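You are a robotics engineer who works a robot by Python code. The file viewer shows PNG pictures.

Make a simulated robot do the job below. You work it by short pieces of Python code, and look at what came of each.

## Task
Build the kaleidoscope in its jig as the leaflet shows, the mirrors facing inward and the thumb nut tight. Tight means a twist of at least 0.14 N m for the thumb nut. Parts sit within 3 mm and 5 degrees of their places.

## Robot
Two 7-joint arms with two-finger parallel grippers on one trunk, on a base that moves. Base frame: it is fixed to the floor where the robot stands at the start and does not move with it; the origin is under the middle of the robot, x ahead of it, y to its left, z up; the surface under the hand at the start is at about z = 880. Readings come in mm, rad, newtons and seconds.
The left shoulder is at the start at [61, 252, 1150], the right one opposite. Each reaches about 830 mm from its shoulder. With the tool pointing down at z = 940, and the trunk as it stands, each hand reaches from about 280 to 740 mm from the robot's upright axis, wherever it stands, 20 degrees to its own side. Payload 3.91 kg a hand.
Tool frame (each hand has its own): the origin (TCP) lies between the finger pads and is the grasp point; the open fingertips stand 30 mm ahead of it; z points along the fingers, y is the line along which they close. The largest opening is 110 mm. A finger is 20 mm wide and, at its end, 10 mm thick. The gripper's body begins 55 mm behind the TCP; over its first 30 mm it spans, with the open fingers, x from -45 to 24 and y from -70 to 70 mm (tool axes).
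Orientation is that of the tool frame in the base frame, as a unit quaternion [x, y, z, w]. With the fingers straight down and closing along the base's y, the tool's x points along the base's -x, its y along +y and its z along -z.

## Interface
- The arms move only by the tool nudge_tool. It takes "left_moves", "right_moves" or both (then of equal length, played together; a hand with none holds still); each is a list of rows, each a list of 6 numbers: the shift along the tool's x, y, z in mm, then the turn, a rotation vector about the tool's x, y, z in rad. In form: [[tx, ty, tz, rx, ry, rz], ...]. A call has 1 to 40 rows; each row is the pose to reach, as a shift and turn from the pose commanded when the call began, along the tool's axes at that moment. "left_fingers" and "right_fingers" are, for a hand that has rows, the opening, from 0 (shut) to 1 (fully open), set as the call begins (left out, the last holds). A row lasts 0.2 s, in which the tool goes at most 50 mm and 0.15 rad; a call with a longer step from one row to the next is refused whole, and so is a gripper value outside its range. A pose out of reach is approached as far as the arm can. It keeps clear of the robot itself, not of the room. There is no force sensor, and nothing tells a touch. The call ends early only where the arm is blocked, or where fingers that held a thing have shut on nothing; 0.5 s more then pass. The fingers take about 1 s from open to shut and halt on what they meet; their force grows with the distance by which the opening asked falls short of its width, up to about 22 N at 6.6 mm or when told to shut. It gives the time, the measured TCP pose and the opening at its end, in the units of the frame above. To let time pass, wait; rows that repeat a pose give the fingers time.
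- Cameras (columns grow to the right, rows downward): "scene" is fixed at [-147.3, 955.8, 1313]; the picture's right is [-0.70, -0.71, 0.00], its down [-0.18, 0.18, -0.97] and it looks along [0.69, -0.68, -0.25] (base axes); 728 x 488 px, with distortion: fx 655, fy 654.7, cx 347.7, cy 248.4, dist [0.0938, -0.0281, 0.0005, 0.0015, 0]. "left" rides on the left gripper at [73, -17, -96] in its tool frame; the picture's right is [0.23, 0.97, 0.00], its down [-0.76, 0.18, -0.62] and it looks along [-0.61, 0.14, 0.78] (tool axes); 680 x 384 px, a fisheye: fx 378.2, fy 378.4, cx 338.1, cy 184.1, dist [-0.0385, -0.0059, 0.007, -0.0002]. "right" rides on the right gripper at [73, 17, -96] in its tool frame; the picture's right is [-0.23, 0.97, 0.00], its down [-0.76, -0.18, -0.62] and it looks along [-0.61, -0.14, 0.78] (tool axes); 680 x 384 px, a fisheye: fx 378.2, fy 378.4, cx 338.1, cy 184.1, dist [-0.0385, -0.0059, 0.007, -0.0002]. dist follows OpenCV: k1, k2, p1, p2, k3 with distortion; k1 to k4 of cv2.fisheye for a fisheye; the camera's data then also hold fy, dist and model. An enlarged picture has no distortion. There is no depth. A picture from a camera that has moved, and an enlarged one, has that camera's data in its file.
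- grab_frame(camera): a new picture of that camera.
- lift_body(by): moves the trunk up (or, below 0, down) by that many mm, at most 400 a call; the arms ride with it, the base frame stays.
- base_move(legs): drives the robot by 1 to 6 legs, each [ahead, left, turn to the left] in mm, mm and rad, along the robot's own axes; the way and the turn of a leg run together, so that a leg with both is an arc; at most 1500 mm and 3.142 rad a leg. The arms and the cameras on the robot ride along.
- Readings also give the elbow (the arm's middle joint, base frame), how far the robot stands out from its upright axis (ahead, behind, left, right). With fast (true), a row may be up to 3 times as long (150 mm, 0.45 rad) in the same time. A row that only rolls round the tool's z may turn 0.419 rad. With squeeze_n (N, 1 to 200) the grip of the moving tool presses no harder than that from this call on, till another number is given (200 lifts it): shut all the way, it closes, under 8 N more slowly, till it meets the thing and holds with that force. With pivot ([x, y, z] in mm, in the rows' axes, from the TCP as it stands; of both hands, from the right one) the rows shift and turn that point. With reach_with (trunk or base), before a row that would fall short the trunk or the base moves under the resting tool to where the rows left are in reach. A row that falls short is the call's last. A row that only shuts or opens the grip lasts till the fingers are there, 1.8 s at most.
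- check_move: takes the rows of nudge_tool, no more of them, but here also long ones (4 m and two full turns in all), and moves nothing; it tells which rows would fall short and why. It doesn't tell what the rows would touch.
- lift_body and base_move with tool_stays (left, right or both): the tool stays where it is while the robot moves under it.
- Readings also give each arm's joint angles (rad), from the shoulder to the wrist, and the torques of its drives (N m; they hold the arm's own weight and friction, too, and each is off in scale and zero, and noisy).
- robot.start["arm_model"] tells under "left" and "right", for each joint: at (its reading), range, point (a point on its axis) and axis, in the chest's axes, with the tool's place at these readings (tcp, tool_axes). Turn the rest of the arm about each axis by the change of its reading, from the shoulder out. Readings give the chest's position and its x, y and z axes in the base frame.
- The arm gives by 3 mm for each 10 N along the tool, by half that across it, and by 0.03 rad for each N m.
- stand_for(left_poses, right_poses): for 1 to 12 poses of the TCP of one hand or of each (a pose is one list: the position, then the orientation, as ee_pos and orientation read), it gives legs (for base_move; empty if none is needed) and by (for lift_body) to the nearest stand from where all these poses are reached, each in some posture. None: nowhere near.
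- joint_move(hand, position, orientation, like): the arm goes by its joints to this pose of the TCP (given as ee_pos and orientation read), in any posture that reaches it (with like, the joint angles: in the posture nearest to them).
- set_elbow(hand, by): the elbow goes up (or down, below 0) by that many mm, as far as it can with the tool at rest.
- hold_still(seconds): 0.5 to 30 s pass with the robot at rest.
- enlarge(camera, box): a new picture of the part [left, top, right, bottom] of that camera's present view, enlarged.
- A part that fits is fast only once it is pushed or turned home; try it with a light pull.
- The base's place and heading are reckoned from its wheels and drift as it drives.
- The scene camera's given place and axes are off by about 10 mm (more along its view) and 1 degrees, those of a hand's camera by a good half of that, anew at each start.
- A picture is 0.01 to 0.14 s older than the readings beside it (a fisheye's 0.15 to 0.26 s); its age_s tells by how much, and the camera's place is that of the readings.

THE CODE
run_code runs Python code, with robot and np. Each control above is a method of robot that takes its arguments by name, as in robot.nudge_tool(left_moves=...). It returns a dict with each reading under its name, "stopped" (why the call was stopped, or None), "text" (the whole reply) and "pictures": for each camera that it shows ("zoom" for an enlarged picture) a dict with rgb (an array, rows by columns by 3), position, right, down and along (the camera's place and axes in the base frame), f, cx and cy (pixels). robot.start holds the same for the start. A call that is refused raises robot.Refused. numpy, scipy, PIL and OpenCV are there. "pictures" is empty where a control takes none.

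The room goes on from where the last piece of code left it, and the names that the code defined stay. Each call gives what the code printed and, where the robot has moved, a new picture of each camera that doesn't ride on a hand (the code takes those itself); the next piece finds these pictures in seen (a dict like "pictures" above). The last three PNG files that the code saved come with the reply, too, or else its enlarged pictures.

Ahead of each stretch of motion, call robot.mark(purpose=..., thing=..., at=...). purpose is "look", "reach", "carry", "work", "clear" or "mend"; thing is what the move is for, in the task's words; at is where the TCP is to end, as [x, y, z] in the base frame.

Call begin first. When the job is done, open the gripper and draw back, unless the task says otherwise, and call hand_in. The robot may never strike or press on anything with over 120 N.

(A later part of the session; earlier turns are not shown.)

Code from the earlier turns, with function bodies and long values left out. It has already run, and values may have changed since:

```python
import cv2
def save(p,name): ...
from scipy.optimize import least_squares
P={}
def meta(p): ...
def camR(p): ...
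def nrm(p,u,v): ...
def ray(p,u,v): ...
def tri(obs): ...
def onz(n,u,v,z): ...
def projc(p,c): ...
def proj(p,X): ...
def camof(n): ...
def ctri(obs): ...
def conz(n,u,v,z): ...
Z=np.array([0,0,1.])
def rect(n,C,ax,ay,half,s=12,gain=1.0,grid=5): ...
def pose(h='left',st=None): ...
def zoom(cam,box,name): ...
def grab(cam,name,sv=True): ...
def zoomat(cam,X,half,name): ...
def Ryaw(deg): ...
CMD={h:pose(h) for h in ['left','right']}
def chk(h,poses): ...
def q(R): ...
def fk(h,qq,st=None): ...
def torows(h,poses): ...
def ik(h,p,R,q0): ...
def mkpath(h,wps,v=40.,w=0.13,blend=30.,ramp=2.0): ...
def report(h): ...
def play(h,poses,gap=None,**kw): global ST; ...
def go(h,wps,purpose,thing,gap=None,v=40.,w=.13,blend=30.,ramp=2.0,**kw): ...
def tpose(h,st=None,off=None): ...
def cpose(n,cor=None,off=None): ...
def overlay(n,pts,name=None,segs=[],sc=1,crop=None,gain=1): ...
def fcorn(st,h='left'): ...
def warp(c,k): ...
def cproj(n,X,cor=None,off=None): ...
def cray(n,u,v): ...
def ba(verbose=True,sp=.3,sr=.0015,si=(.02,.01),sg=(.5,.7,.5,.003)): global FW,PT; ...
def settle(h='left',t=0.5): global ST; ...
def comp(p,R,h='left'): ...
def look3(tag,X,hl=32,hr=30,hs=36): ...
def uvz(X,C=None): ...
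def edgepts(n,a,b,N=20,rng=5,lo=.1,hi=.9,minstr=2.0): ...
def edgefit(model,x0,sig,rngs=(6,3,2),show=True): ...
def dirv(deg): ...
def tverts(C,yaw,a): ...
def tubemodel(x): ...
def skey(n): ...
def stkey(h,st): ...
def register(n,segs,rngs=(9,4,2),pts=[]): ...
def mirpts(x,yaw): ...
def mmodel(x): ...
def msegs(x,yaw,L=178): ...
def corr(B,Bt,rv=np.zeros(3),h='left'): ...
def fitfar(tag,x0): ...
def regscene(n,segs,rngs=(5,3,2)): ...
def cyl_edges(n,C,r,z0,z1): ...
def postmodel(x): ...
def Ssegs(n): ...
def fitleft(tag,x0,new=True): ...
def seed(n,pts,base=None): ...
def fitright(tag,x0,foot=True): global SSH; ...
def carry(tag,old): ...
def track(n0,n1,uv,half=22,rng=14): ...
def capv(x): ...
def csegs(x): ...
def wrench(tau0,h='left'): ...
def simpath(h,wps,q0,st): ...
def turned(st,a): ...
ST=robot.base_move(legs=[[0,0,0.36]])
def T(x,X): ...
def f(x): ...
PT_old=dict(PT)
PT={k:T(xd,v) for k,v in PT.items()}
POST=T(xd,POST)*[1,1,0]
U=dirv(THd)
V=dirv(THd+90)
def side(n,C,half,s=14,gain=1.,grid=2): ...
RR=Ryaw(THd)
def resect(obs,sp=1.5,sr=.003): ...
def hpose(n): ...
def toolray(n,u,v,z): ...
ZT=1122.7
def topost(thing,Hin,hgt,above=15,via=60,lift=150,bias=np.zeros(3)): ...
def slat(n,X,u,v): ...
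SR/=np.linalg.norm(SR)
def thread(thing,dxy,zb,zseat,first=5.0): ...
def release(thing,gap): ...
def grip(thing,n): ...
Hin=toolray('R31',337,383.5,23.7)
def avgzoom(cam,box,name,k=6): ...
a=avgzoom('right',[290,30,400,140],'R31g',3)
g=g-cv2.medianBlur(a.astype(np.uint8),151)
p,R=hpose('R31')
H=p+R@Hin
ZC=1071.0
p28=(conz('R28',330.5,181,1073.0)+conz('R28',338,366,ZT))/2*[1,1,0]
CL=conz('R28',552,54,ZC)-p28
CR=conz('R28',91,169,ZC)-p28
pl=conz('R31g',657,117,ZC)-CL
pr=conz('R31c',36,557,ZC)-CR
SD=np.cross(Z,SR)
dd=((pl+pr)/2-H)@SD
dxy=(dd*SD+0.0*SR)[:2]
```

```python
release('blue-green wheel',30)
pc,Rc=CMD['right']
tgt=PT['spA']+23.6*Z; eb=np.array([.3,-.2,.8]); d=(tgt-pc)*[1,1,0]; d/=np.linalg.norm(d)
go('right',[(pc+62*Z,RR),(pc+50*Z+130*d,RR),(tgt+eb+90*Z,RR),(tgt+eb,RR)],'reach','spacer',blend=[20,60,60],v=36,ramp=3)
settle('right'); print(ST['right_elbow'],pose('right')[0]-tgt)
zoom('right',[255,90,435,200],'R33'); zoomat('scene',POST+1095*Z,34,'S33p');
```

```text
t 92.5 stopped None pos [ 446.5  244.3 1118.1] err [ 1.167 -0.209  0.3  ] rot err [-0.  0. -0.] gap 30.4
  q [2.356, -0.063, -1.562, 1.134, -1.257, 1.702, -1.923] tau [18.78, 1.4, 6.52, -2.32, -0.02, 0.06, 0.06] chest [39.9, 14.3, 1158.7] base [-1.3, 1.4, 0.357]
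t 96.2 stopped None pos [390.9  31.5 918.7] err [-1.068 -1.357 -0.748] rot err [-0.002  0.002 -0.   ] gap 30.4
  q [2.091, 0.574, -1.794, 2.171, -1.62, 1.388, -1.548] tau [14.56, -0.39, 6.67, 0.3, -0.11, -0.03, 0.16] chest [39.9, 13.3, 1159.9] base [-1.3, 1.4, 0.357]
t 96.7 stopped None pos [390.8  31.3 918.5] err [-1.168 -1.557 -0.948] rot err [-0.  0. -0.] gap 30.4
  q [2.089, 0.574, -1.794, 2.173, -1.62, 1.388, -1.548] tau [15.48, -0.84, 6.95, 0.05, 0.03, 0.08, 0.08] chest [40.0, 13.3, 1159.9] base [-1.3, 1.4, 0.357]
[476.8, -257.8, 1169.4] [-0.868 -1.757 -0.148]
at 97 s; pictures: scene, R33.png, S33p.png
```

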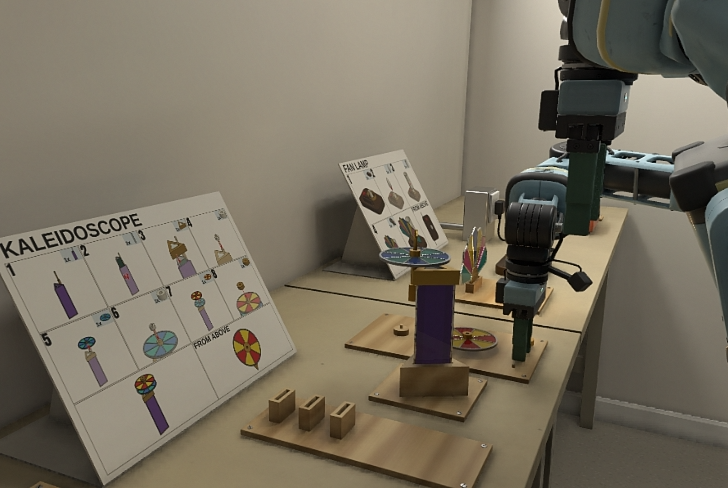

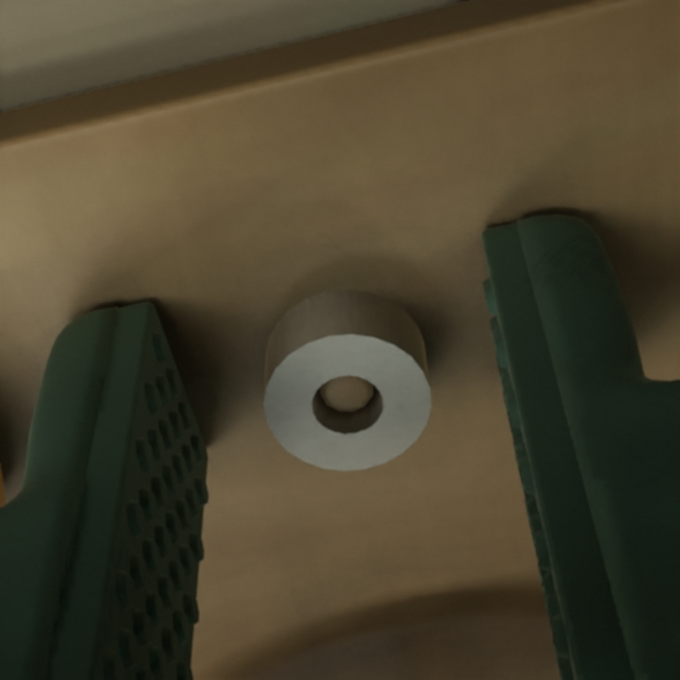

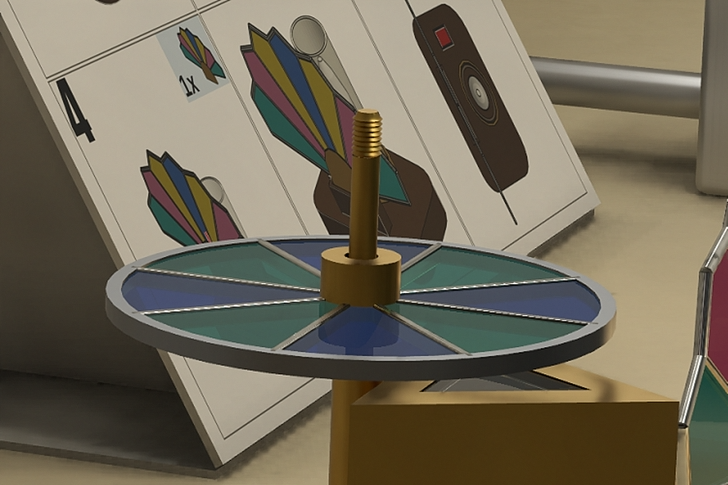

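```python
print('hub top',slat('S33p',POST,401,257),'tip',slat('S33p',POST,367.5,110.5))
Hin=toolray('R33',348,404.5,23.0); print(Hin); Hin[1]=0
grip('spacer',14)
assert 13<ST['right_finger_gap']<17
topost('spacer',Hin,8,above=14,via=110,lift=175,bias=np.array([1.6,.3,.3]))
zoom('right',[255,50,435,200],'R34'); zoomat('scene',POST+ZT*Z,30,'S34');
```

```text
hub top (np.float64(7.193859097893785), np.float64(1092.8701103026037)) tip (np.float64(-0.5239051064122638), np.float64(1122.5955155747858))
[-1.914  0.519 23.   ]
t 97.8 stopped None pos [390.8  31.3 918.5] err [-1.168 -1.557 -0.948] rot err [-0.  0. -0.] gap 15.1
  q [2.089, 0.574, -1.794, 2.173, -1.62, 1.388, -1.548] tau [15.55, -1.07, 6.94, 0.56, -0.02, 0.08, -0.01] chest [40.0, 13.3, 1159.9] base [-1.3, 1.4, 0.357]
t 101.2 stopped None pos [ 445.6  245.3 1168.6] err [1.43 0.29 0.6 ] rot err [-0.  0. -0.] gap 15.1
  q [2.426, -0.103, -1.524, 1.018, -1.22, 1.785, -1.976] tau [17.98, 3.24, 5.91, -2.09, 0.03, 0.05, 0.09] chest [38.1, 14.6, 1159.0] base [-1.4, 1.4, 0.357]
t 101.7 stopped None pos [ 445.7  245.1 1168.5] err [1.53 0.09 0.5 ] rot err [-0.  0. -0.] gap 15.1
  q [2.426, -0.101, -1.522, 1.018, -1.22, 1.787, -1.976] tau [17.81, 3.37, 5.6, -2.21, -0.03, 0.07, 0.07] chest [38.2, 14.5, 1159.0] base [-1.3, 1.4, 0.357]
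at 102 s; pictures: scene, R34.png, S34.png
```

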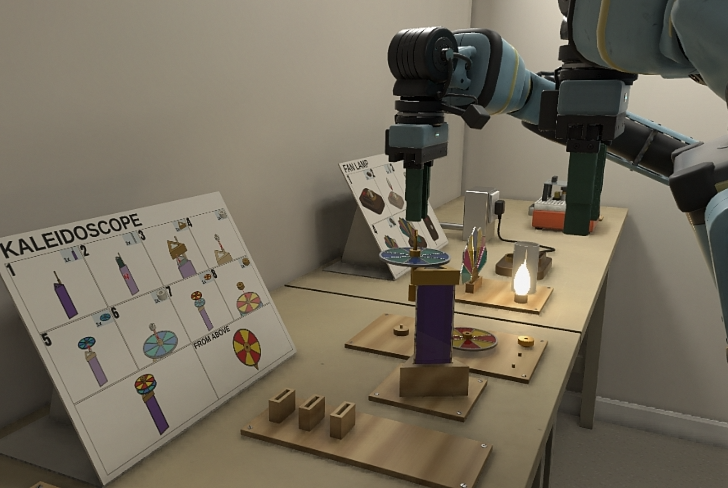

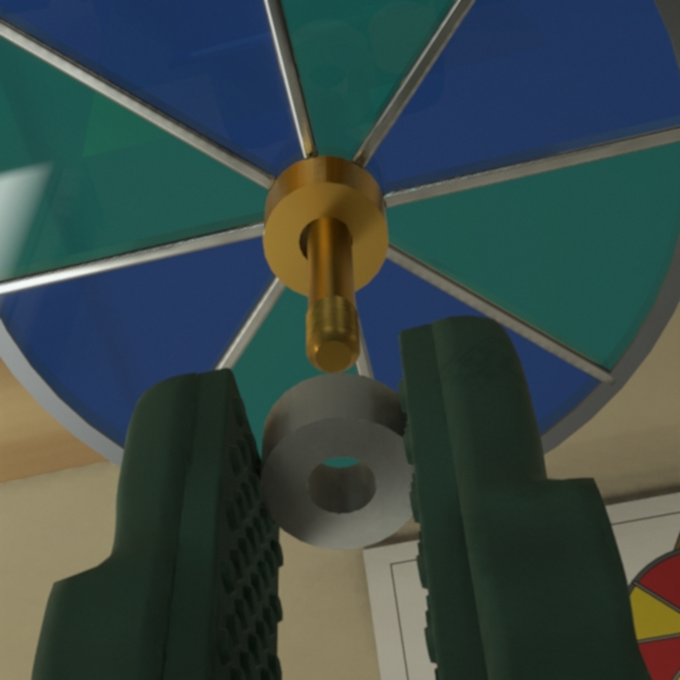

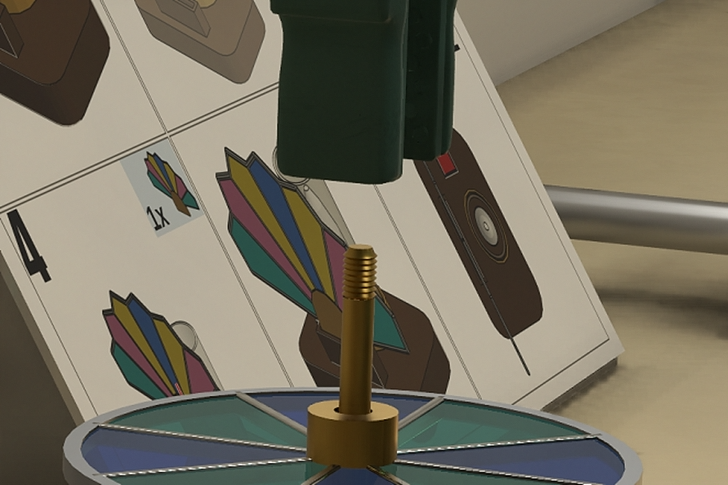

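```python
Hin=toolray('R34',342,485,23.0); p,R=hpose('R34'); H=p+R@Hin
# finger height from the scene picture, against the earlier spacer's (tip edge at row 180.5 there, 183.5 here)
dz=slat('S34',POST,378,183.5)[1]-slat('S28',POST,392,180.5)[1]; ztrue=hpose('R28')[0][2]-0.3+dz
print(Hin,p,ztrue)
c=conz('R34',334,355,ZT+(p[2]-ztrue))-H; print('corr',c,c@SR,c@SD)
fs=slat('S34',POST,403,150)[0]-slat('S28',POST,416.5,147)[0]
sc=1.35+fs+(-(Hin[0]+0.392)*U)@SR-slat('S34',POST,360.5,246)[0]; print('scene side offset',sc)
dxy=((c@SD)*SD+0.5*(c@SR-sc)*SR)[:2]; print(dxy)
assert abs(c@SR+sc)<1
ok=thread('spacer',dxy,ztrue-31,1093.0)
settle('right')
zoom('right',[255,50,435,200],'R35'); zoomat('scene',POST+1095*Z,34,'S35');
```

```text
[-2.02  -0.003 23.   ] [ 443.945  245.277 1167.947] 1167.3673057439153
corr [ -2.052  -0.68  -21.665] 2.0113182836333974 -0.7913758633469327
scene side offset -2.1061904322256373
[-2.088 -0.71 ]
t 103.1 stopped None pos [ 442.2  243.8 1152.1] err [ 0.118 -0.5    2.767] rot err [ 0.001 -0.004 -0.002] gap 15.5
  q [2.417, -0.082, -1.555, 1.08, -1.208, 1.74, -1.946] tau [13.94, 1.83, 3.69, -1.7, 0.09, 0.12, 0.08] chest [37.8, 14.3, 1159.2] base [-1.3, 1.4, 0.357]
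F [-0.063 -0.787  7.744  0.184 -0.135  0.013] lag 2.2673057439151307
NOT THREADED?
t 103.6 stopped None pos [ 442.2  243.8 1151.9] err [ 0.118 -0.5    2.567] rot err [-0.002 -0.002 -0.002] gap 15.3
  q [2.417, -0.082, -1.555, 1.08, -1.208, 1.74, -1.946] tau [14.41, 1.83, 3.8, -1.5, 0.08, 0.1, 0.16] chest [37.8, 14.3, 1159.2] base [-1.3, 1.4, 0.357]
at 104 s; pictures: scene, R35.png, S35.png
```

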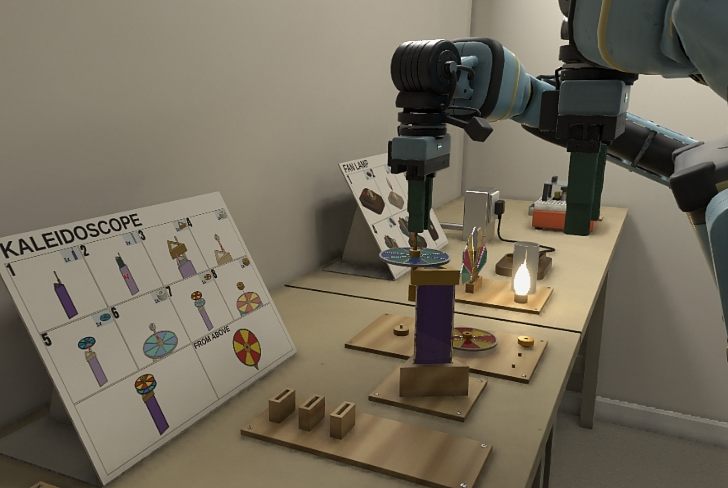

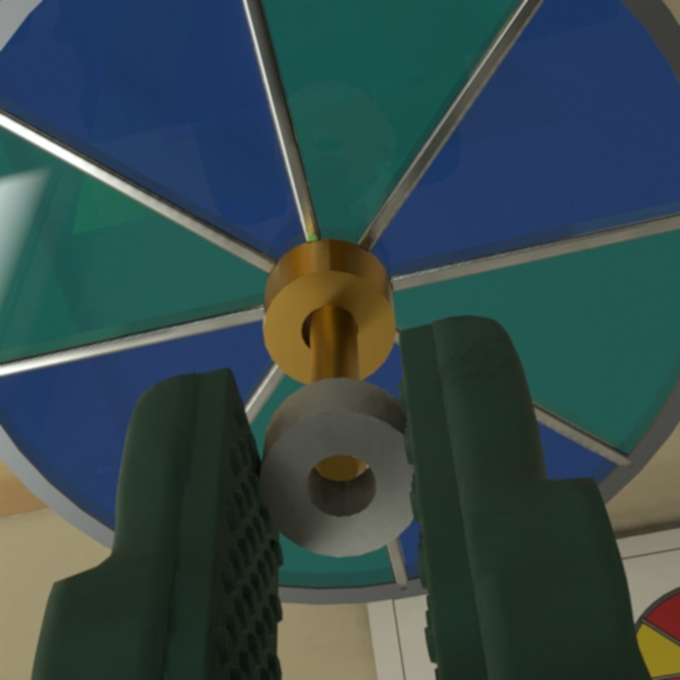

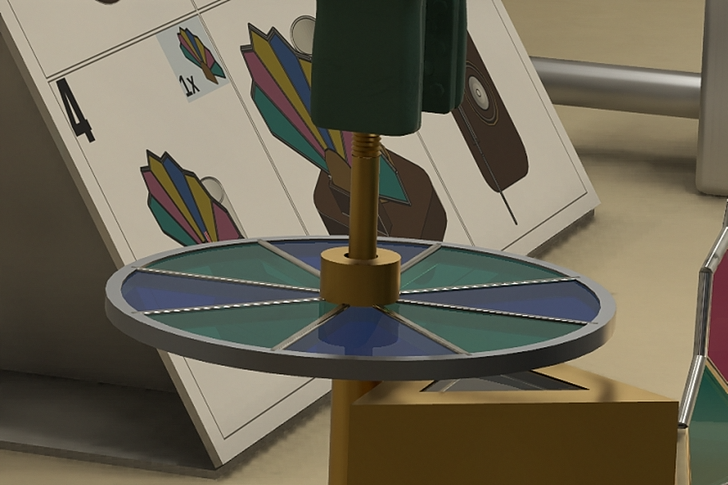

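```python
p,R=hpose('R35'); dz=slat('S35',POST,396,135)[1]-slat('S28',POST,392,180.5)[1]; zt=hpose('R28')[0][2]-0.3+dz; print(p,zt)
p4=hpose('R34')[0]
rel=conz('R34',334,355,ZT+(p4[2]-ztrue))-conz('R34',325,238,1093+(p4[2]-ztrue))
tipn=conz('R35',329,327.5,1093+p[2]-zt)+rel
Hm=p+R@(Hin+[0,0,4]); print('tip - spacer middle',uvz(tipn,Hm),(tipn-Hm)@SR)
fs=slat('S35',POST,420.5,105)[0]-slat('S28',POST,416.5,147)[0]
print('scene side',1.35+fs+(-(Hin[0]+0.392)*U)@SR-slat('S35',POST,365,180)[0])
zoom('right',[310,115,380,185],'R35z'); save(np.clip(P['R35z']['rgb']*1.8,0,255).astype(np.uint8),'R35z.png')
```

```text
[ 440.817  245.012 1152.276] 1151.1953210811448
tip - spacer middle [ 1.86  -0.457 -1.5  ] -1.6066631456882494
scene side 1.5393961023742506
at 104 s; pictures: R35z.png
```

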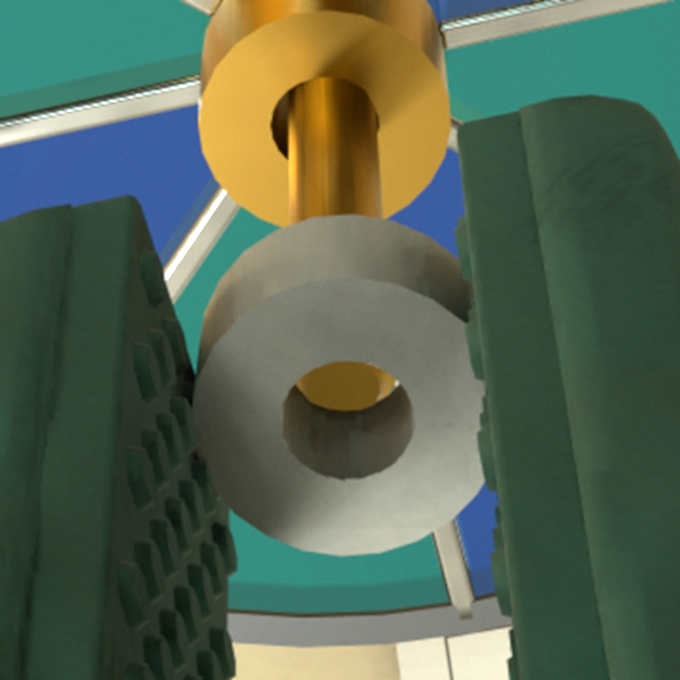

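```python
pc,Rc=CMD['right']; tauf=np.array([17.9,2.6,5.9,-2.2,-0.03,0.07,0.08])
sh=1.2*U-0.2*V
go('right',[(pc+3.5*Z+0.2*sh,Rc),(pc+3.5*Z+sh,Rc),(pc+sh-0.5*Z,Rc)],'mend','spacer',v=2,ramp=0.5,blend=.5)
settle('right'); print(wrench(tauf,'right'))
zoom('right',[310,115,380,185],'R36z'); save(np.clip(P['R36z']['rgb']*1.8,0,255).astype(np.uint8),'R36z.png'); zoomat('scene',POST+1095*Z,34,'S36');
```

```text
t 104.9 stopped None pos [ 443.   245.3 1148.6] err [-0.275  0.765 -0.233] rot err [-0.002 -0.    -0.   ] gap 15.3
  q [2.41, -0.08, -1.557, 1.082, -1.211, 1.738, -1.948] tau [18.4, 2.69, 5.79, -2.07, 0.05, -0.01, 0.08] chest [38.3, 14.6, 1159.1] base [-1.3, 1.4, 0.357]
t 105.4 stopped None pos [ 443.   245.3 1148.7] err [-0.275  0.765 -0.133] rot err [-0.002  0.002 -0.   ] gap 15.3
  q [2.41, -0.08, -1.557, 1.082, -1.211, 1.738, -1.948] tau [18.39, 3.03, 5.87, -2.38, 0.02, 0.05, 0.09] chest [38.2, 14.5, 1159.1] base [-1.3, 1.4, 0.357]
[-0.289  0.29  -0.664 -0.069 -0.095  0.012]
at 105 s; pictures: scene, R36z.png, S36.png
```

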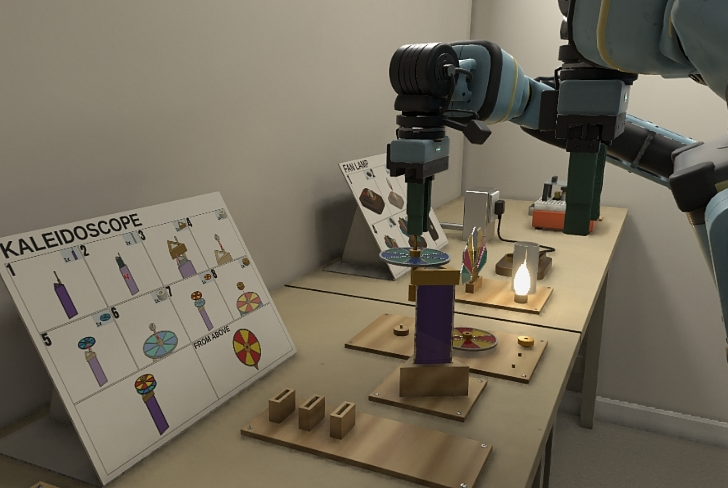

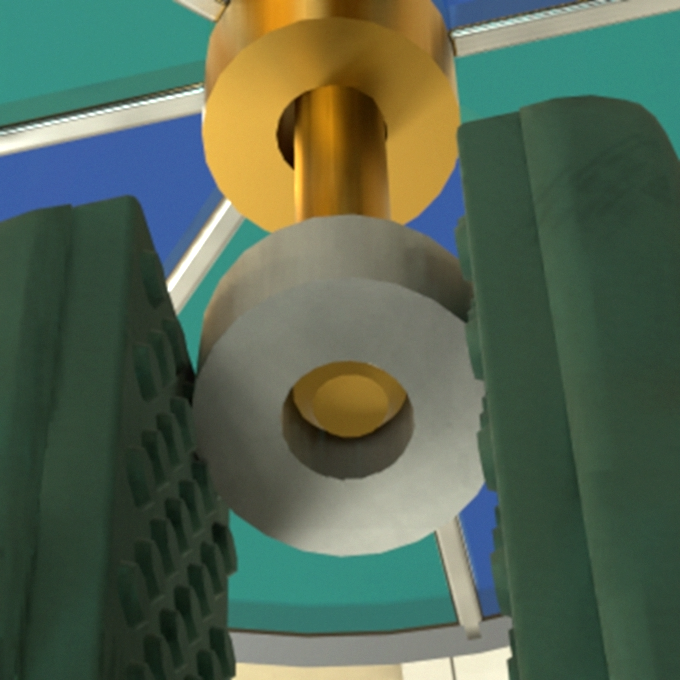

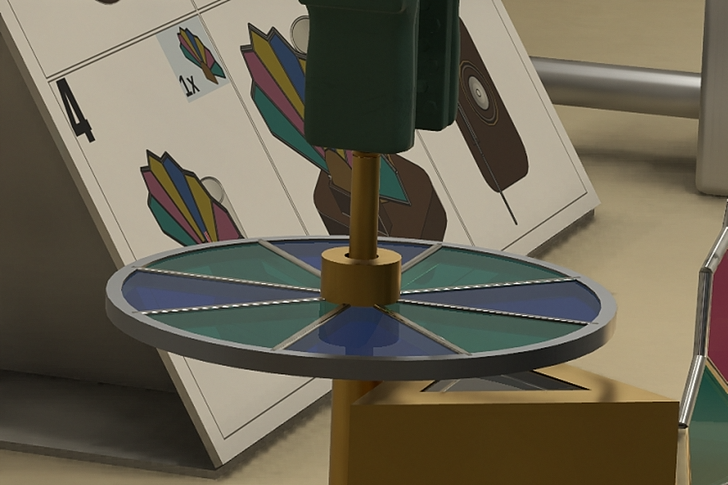

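```python
pc,Rc=CMD['right']
go('right',[(pc-23.4*Z+0.3*U,Rc)],'carry','spacer',v=6,ramp=2)
print(wrench(tauf,'right'))
settle('right')
zoom('right',[255,50,435,200],'R37'); zoomat('scene',POST+1095*Z,34,'S37');
```

```text
t 107.0 stopped None pos [ 442.1  244.9 1124.5] err [-1.456  0.259 -0.933] rot err [-0.  0. -0.] gap 15.3
  q [2.374, -0.07, -1.574, 1.126, -1.234, 1.7, -1.925] tau [17.75, 2.6, 6.22, -2.02, 0.05, -0.02, 0.09] chest [38.3, 14.4, 1159.1] base [-1.3, 1.4, 0.357]
[ 0.467  0.025 -0.061 -0.094  0.001  0.008]
t 107.5 stopped None pos [ 442.2  244.8 1124.5] err [-1.356  0.159 -0.933] rot err [-0.002 -0.    -0.   ] gap 15.3
  q [2.374, -0.07, -1.574, 1.126, -1.234, 1.7, -1.925] tau [18.43, 1.92, 6.47, -2.55, 0.08, 0.04, 0.09] chest [38.3, 14.5, 1159.1] base [-1.3, 1.4, 0.357]
at 108 s; pictures: scene, R37.png, S37.png
```

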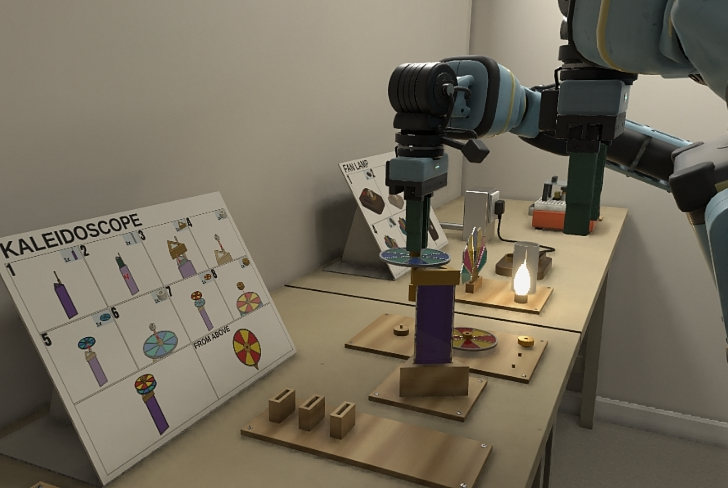

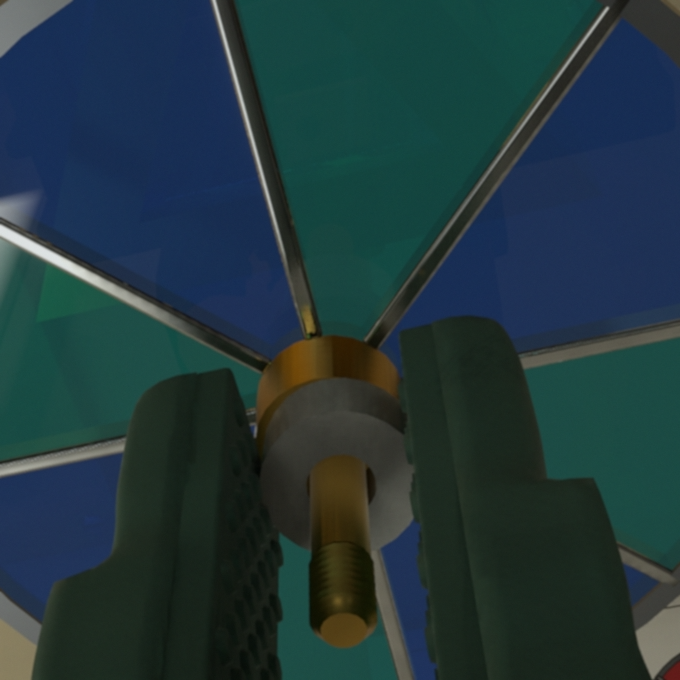

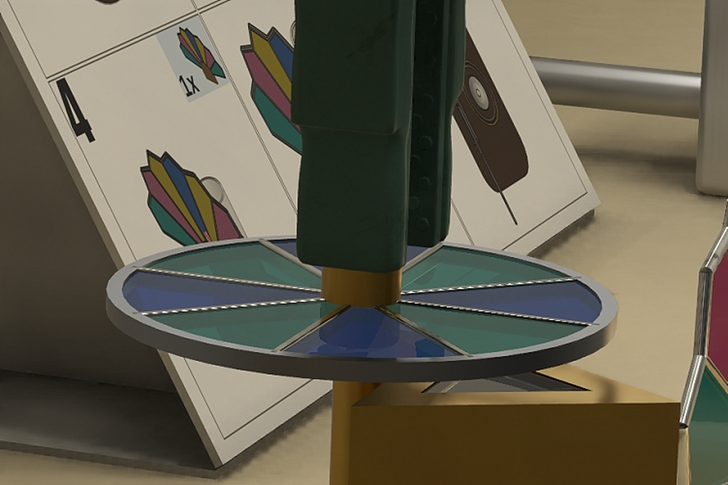

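```python
release('spacer',30)
pc,Rc=CMD['right']
tgt=PT['red']+23.8*Z; eb=np.array([.9,.5,.5]); d=(tgt-pc)*[1,1,0]; d/=np.linalg.norm(d)
go('right',[(pc+46*Z,RR),(pc+38*Z+140*d,RR),(tgt+eb+110*Z,RR),(tgt+eb,RR)],'reach','red-yellow wheel',blend=[14,55,55],v=36,ramp=3)
settle('right'); print(ST['right_elbow'],pose('right')[0]-tgt)
zoom('right',[215,40,475,250],'R38'); zoomat('scene',POST+1095*Z,34,'S38p');
```

```text
t 108.1 stopped None pos [ 442.1  244.9 1124.5] err [-1.456  0.259 -0.933] rot err [-0.002 -0.    -0.   ] gap 30.4
  q [2.374, -0.07, -1.574, 1.127, -1.234, 1.7, -1.927] tau [18.53, 2.4, 6.3, -2.46, -0.06, 0.02, 0.03] chest [38.2, 14.5, 1159.1] base [-1.4, 1.4, 0.357]
t 111.5 stopped None pos [478.8  59.9 932.7] err [ 0.102 -0.776 -0.49 ] rot err [-0.002 -0.    -0.   ] gap 30.4
  q [2.103, 0.531, -1.758, 1.848, -1.538, 1.417, -1.834] tau [17.39, -0.74, 7.43, -0.11, -0.02, 0.04, 0.1] chest [38.4, 14.6, 1158.5] base [-1.3, 1.4, 0.357]
t 112.0 stopped None pos [478.7  59.8 932.9] err [ 0.002 -0.876 -0.29 ] rot err [-0.002 -0.    -0.   ] gap 30.4
  q [2.103, 0.531, -1.756, 1.848, -1.538, 1.417, -1.834] tau [18.24, -0.58, 7.56, -0.74, 0.0, 0.02, 0.08] chest [39.6, 15.7, 1158.9] base [-1.3, 1.4, 0.357]
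[478.8, -243.3, 1168.2] [ 0.902 -0.376  0.21 ]
at 112 s; pictures: scene, R38.png, S38p.png
```

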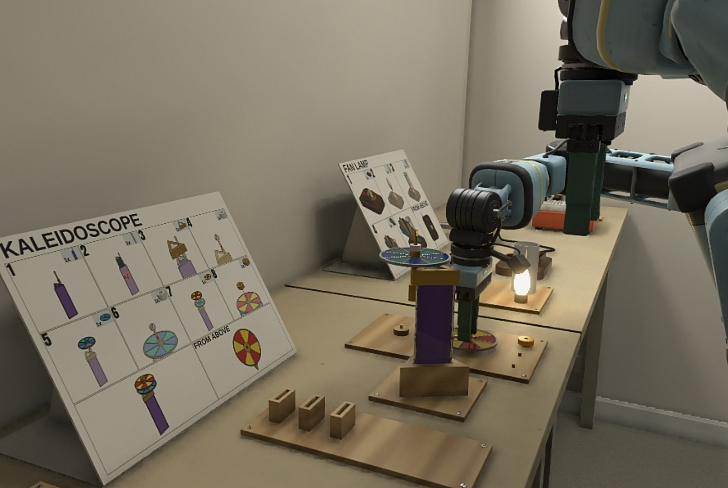

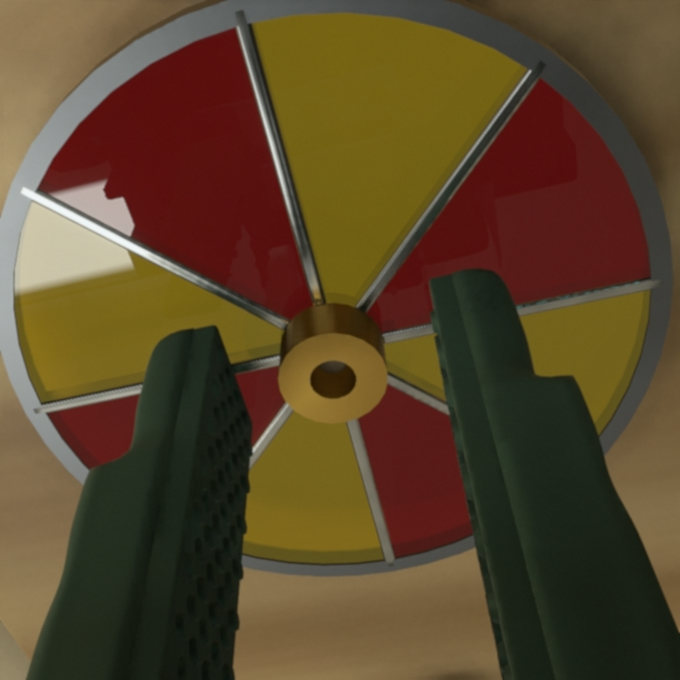

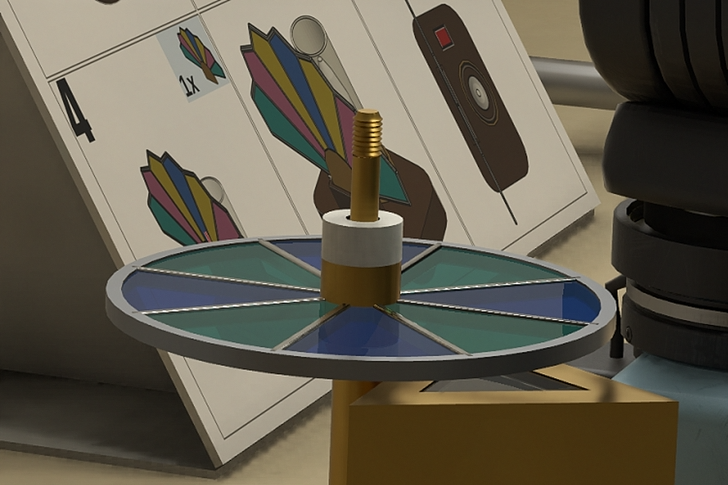

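```python
print('spacer top',slat('S38p',POST,403,218))
Hin=toolray('R38',333,379.5,23.7); print(Hin); Hin[1]=0
grip('red-yellow wheel',18)
assert 13<ST['right_finger_gap']<17
topost('red-yellow wheel',Hin,12,above=5,via=120,lift=205,bias=np.array([1.2,0.0,.5]))
zoom('right',[215,40,475,250],'R39'); zoomat('scene',POST+(ZT-10)*Z,34,'S39')
a=avgzoom('right',[290,30,400,140],'R39g',1)
g=cv2.GaussianBlur(a,(0,0),2.0); g=g-cv2.medianBlur(a.astype(np.uint8),151)
save(P['R39'],'R39.png'); save(P['S39'],'S39.png'); save(np.clip(128+g*12,0,255).astype(np.uint8),'a.png')
```

```text
spacer top (np.float64(7.295238544096916), np.float64(1100.9018219408463))
[ 0.095 -0.527 23.7  ]
t 113.0 stopped None pos [478.7  59.8 933. ] err [ 0.002 -0.876 -0.19 ] rot err [-0.  0. -0.] gap 15.4
  q [2.103, 0.531, -1.756, 1.848, -1.538, 1.417, -1.834] tau [17.32, -0.36, 7.4, -0.63, -0.04, 0.04, 0.1] chest [39.6, 15.7, 1158.9] base [-1.3, 1.4, 0.357]
t 116.2 stopped None pos [ 444.9  246.5 1162.7] err [-0.75   1.082 -1.2  ] rot err [-0.002 -0.    -0.   ] gap 15.4
  q [2.433, -0.099, -1.55, 1.031, -1.201, 1.765, -1.972] tau [18.49, 2.92, 6.06, -1.98, -0.02, 0.0, 0.08] chest [39.8, 15.5, 1159.2] base [-1.3, 1.4, 0.357]
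t 116.7 stopped None pos [ 444.8  246.5 1162.9] err [-0.85   1.082 -1.   ] rot err [-0.002 -0.    -0.   ] gap 15.4
  q [2.433, -0.099, -1.548, 1.031, -1.201, 1.765, -1.972] tau [18.57, 3.52, 6.31, -2.85, 0.02, 0.02, 0.1] chest [39.6, 15.6, 1159.2] base [-1.3, 1.4, 0.357]
at 117 s; pictures: scene, R39.png, S39.png, a.png
```

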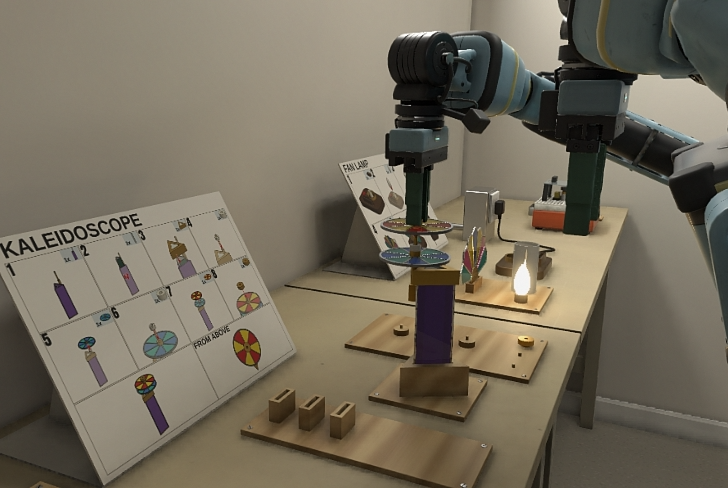

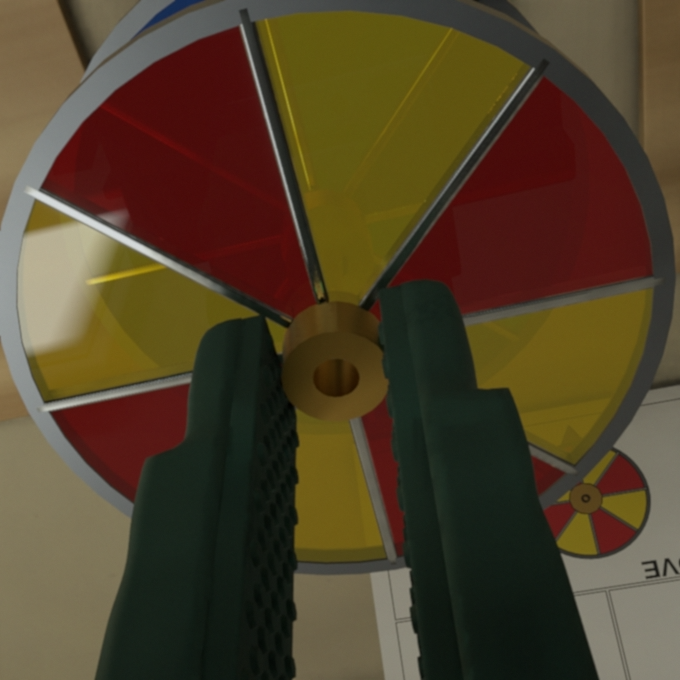

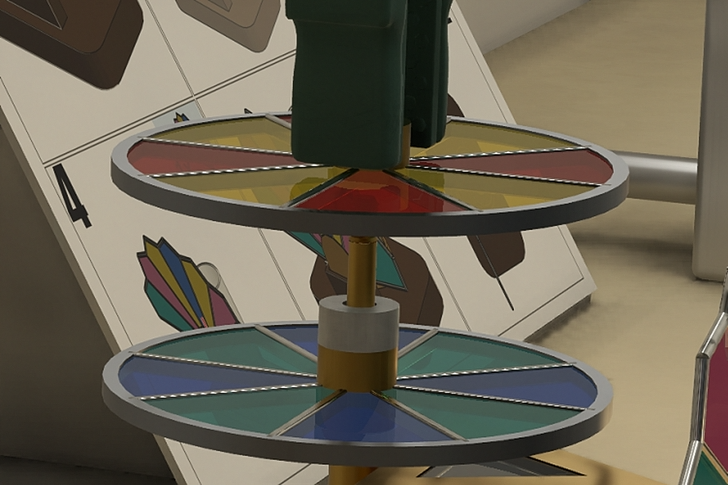

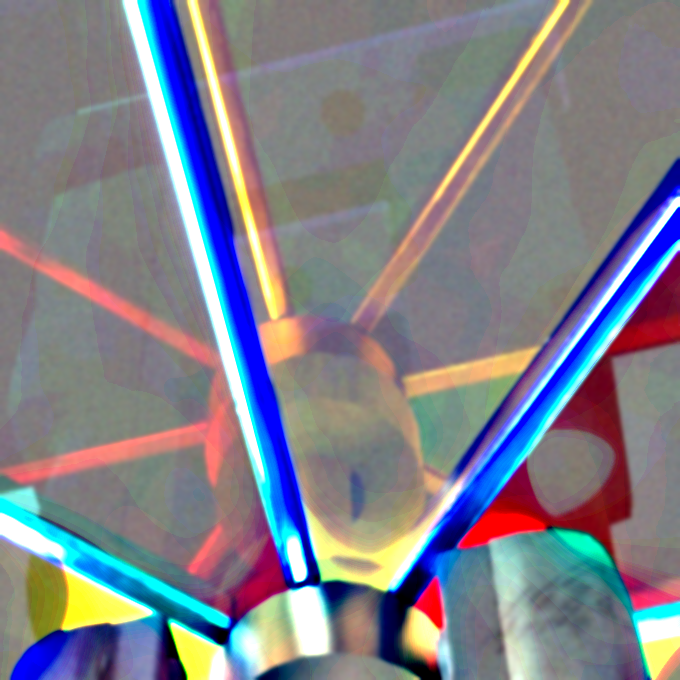

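```python
Hin=toolray('R39',336,377.5,23.7); p,R=hpose('R39'); H=p+R@Hin; print(Hin,p)
rl,rr,hb,po=slat('S39',POST,111,168),slat('S39',POST,629.5,180),slat('S39',POST,411,123),slat('S39',POST,362,265)
print(rl,rr,hb,po)
zh=hb[1]; dzc=H[2]-zh
rel=conz('R34',334,355,ZT+(p4[2]-ztrue))-conz('R34',323.3,214,1084.8+(p4[2]-ztrue)); print(rel)
c=conz('R39g',307,407,1084.8+dzc)+rel-H; print(c,'side',c@SR,'depth',c@SD,'scene side',po[0]-(rl[0]+rr[0])/2)
```

```text
[ 0.339 -0.018 23.7  ] [ 444.556  245.686 1162.488]
(np.float64(-50.92607590796531), np.float64(1126.628827331471)) (np.float64(51.475483171468), np.float64(1127.6050269132122)) (np.float64(8.21867471419227), np.float64(1137.6804549742758)) (np.float64(-0.40706507185161106), np.float64(1108.5414140664468))
[-0.691  0.66  37.9  ]
[  0.763  -0.472 -14.98 ] side -0.28369875744991696 depth 0.8510782086071147 scene side -0.6817687036029545
at 117 s; pictures: none, as the robot has not moved
```

```python
ok=thread('red-yellow wheel',(-0.35*SR+0.5*SD)[:2],1125.9,1100.8,first=4)
settle('right')
zoom('right',[215,40,475,250],'R40'); zoomat('scene',POST+(ZT-20)*Z,34,'S40');
```

```text
t 117.7 stopped None pos [ 445.7  246.5 1156.4] err [-0.539  1.242 -0.3  ] rot err [-0.002 -0.    -0.   ] gap 15.4
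  q [2.423, -0.096, -1.553, 1.042, -1.206, 1.754, -1.969] tau [18.4, 3.03, 6.4, -2.37, -0.03, -0.15, 0.17] chest [39.6, 15.6, 1159.2] base [-1.3, 1.4, 0.357]
F [ 0.949 -0.613  0.729 -0.05   0.215  0.066] lag 0.7000000000000455
t 118.8 stopped None pos [ 447.5  245.1 1139.2] err [ 1.261 -0.158  0.4  ] rot err [-0.002 -0.    -0.   ] gap 15.4
  q [2.396, -0.08, -1.566, 1.084, -1.222, 1.724, -1.951] tau [19.07, 3.3, 6.52, -2.62, 0.0, 0.1, 0.09] chest [39.6, 15.7, 1159.2] base [-1.3, 1.4, 0.357]
F [ 0.719  0.236 -0.751  0.035  0.152 -0.012] lag 1.400000000000091
t 119.3 stopped None pos [ 447.5  244.9 1139.3] err [ 1.261 -0.358  0.5  ] rot err [-0.002 -0.    -0.   ] gap 15.4
  q [2.396, -0.08, -1.566, 1.084, -1.222, 1.726, -1.951] tau [18.93, 2.66, 6.38, -2.93, -0.02, 0.08, 0.06] chest [39.6, 15.7, 1159.2] base [-1.3, 1.4, 0.357]
at 119 s; pictures: scene, R40.png, S40.png
```

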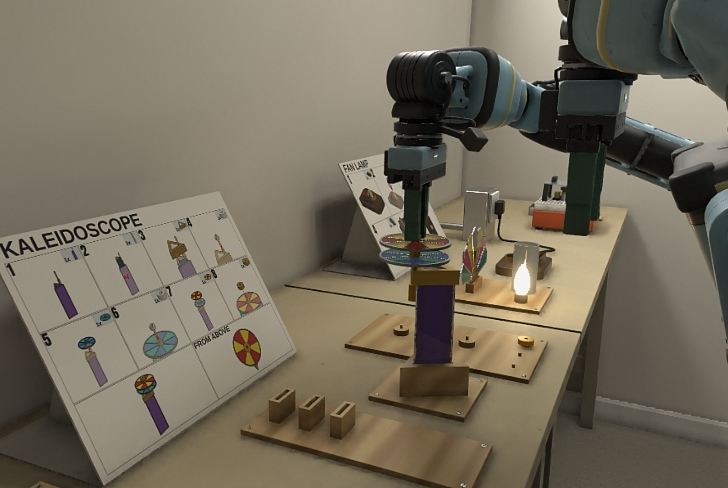

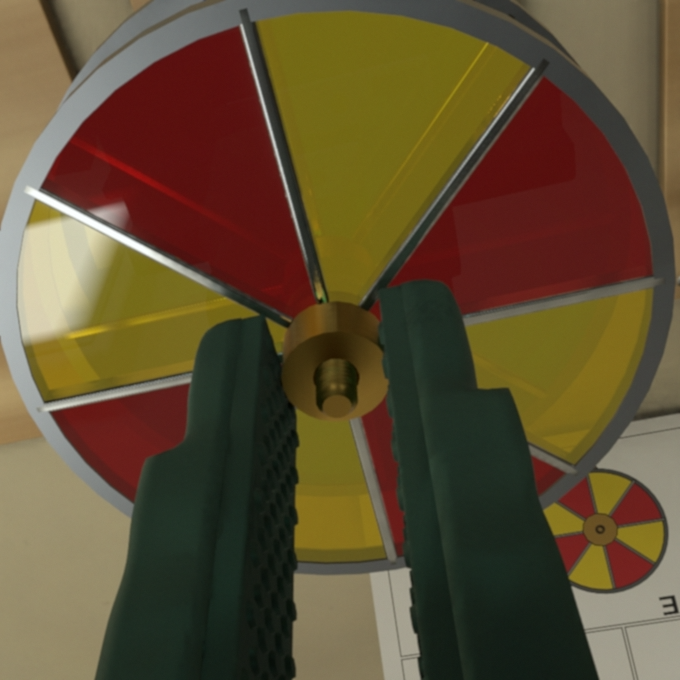

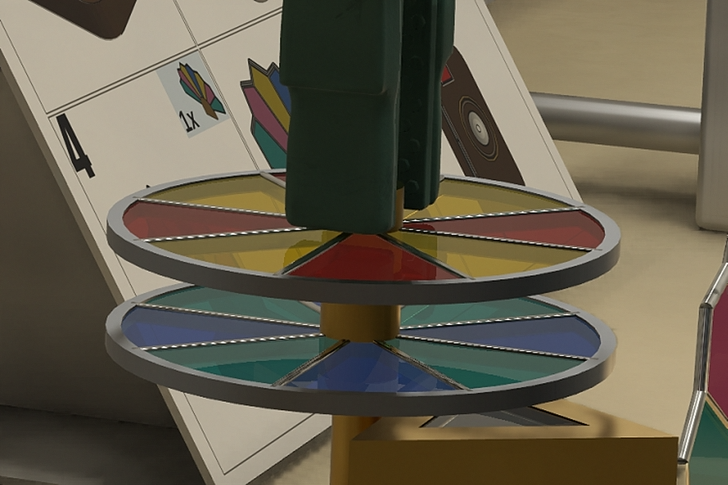

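```python
def nutphase(n,C,thr=None):
    s=20; im=rect(n,C,np.array([1.,0,0]),np.array([0,1.,0]),18,s,grid=0)
    pol=cv2.warpPolar(im.astype(np.float32),(360,720),(18*s,18*s),18*s,cv2.WARP_POLAR_LINEAR+cv2.INTER_LINEAR)
    pol=cv2.GaussianBlur(pol,(0,0),2); g=np.linalg.norm(pol[:,2:]-pol[:,:-2],axis=2)
    r=(np.argmax(g[:,240:290],axis=1)+241)/s; th=np.radians(np.arange(720)/2)
    A=np.c_[np.ones(720),np.cos(th),np.sin(th),np.cos(2*th),np.sin(2*th),np.cos(12*th),np.sin(12*th)]
    c=least_squares(lambda c:A@c-r,np.r_[13,np.zeros(6)],loss='soft_l1',f_scale=.05).x
    return im,c,np.degrees(np.arctan2(c[6],c[5]))/12
im1,c,ph=nutphase('R_parts',PT_old['nut']); print(c,ph)
im2,c,ph=nutphase('L_parts',PT_old['nut']); print(c,ph)
save(np.hstack([im1,im2]),'a.png')
pn=POST+1158*Z
for y0 in [66,74]:
  for y1 in [-240,-255,-265]:
    print(y0,y1,chk('right',[(pn,Ryaw(y)) for y in [y0]+list(np.linspace(y0,y1,12)[1:])]))
```

```text
[13.36  -0.096  0.027 -0.004 -0.01  -0.06  -0.152] -9.290147529362141
[13.37   0.197 -0.15   0.009 -0.058 -0.062 -0.151] -9.359678017513659
66 -240 every row is in reach
66 -255 every row is in reach
66 -265 every row is in reach
74 -240 every row is in reach
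74 -255 every row is in reach
74 -265 every row is in reach
at 119 s; pictures: scene, a.png
```

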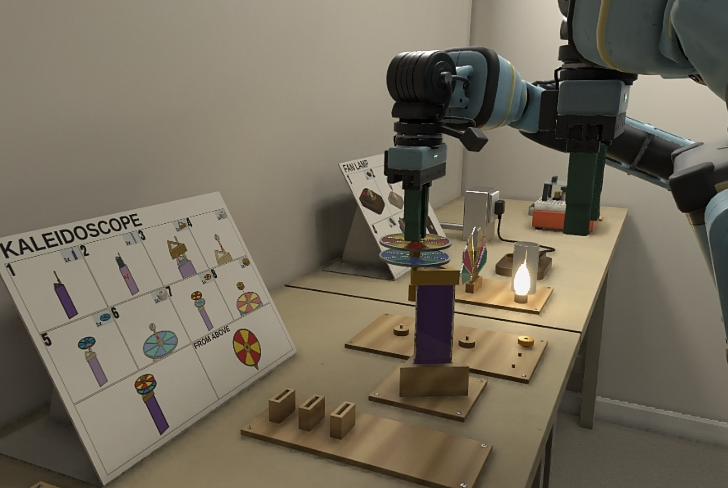

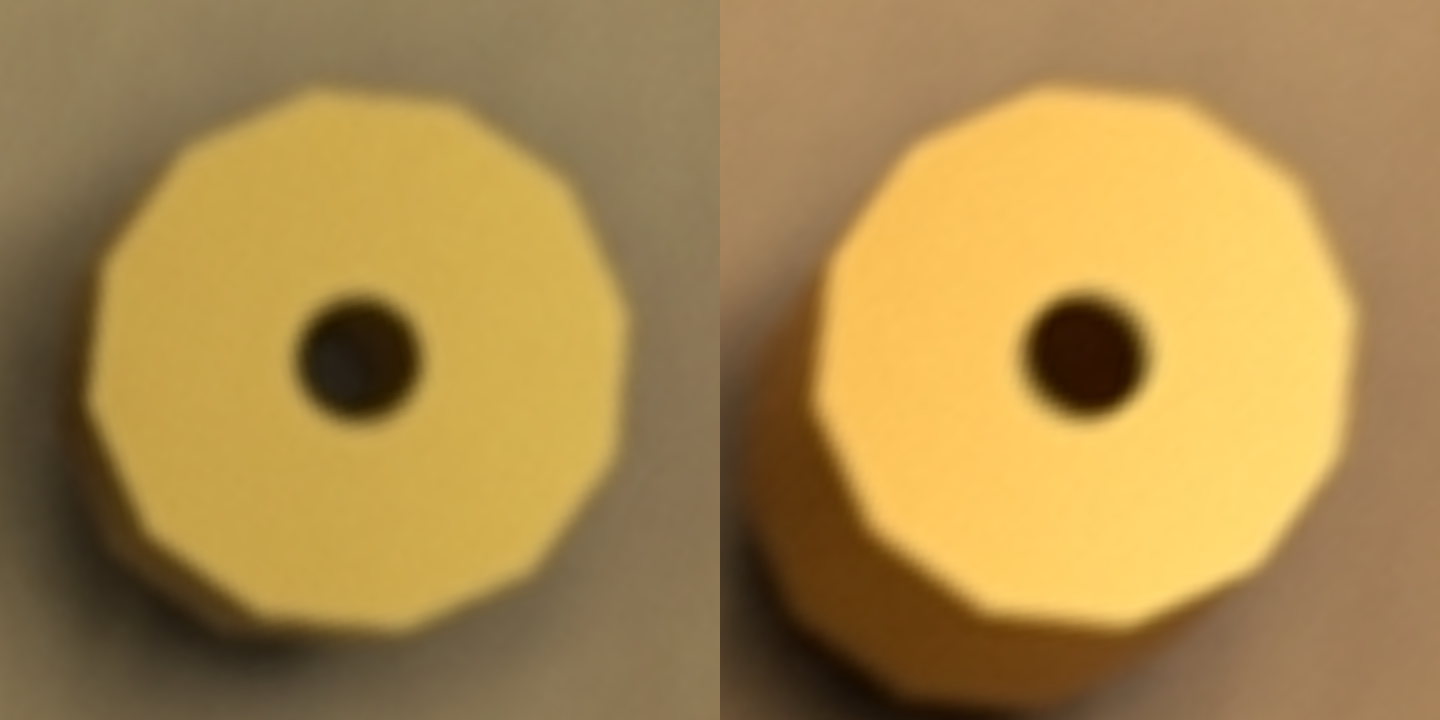

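```python
release('red-yellow wheel',38)
pc,Rc=CMD['right']; RN=Ryaw(65.5)
tgt=PT['nut']+20.5*Z; eb=np.array([1.2,1.0,.8]); d=(tgt-pc)*[1,1,0]; d/=np.linalg.norm(d)
go('right',[(pc+38*Z,RR),(pc+28*Z+140*d,Ryaw(40)),(tgt+eb+80*Z,RN),(tgt+eb,RN)],'reach','thumb nut',blend=[14,55,50],v=36,ramp=3)
settle('right'); print(ST['right_elbow'],pose('right')[0]-tgt)
zoom('right',[255,70,435,220],'R41'); zoomat('scene',POST+(ZT-20)*Z,34,'S41p'); zoomat('scene',PT['nut'],28,'S41');
```

```text
t 119.9 stopped None pos [ 446.1  245.  1138.8] err [-0.139 -0.258  0.   ] rot err [-0.  0. -0.] gap 37.3
  q [2.396, -0.079, -1.564, 1.087, -1.222, 1.724, -1.95] tau [18.08, 1.91, 6.09, -2.44, -0.02, 0.13, 0.07] chest [39.5, 15.6, 1159.2] base [-1.3, 1.4, 0.357]
t 123.5 stopped None pos [408.9 -13.5 920.3] err [-1.613 -0.734 -0.929] rot err [0.001 0.003 0.003] gap 37.3
  q [1.995, 0.749, -1.691, 2.231, -1.662, 1.475, -2.442] tau [14.37, -1.3, 7.11, 0.46, -0.04, 0.07, 0.15] chest [38.5, 14.3, 1159.3] base [-1.3, 1.4, 0.357]
t 124.0 stopped None pos [408.8 -13.5 920.7] err [-1.713 -0.734 -0.529] rot err [0.001 0.003 0.003] gap 37.3
  q [1.995, 0.749, -1.689, 2.232, -1.662, 1.477, -2.442] tau [15.14, 0.05, 6.62, 0.4, -0.07, 0.04, 0.12] chest [38.4, 14.3, 1159.3] base [-1.3, 1.4, 0.357]
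[462.6, -314.1, 1141.4] [-0.513  0.266  0.271]
at 124 s; pictures: scene, R41.png, S41p.png, S41.png
```

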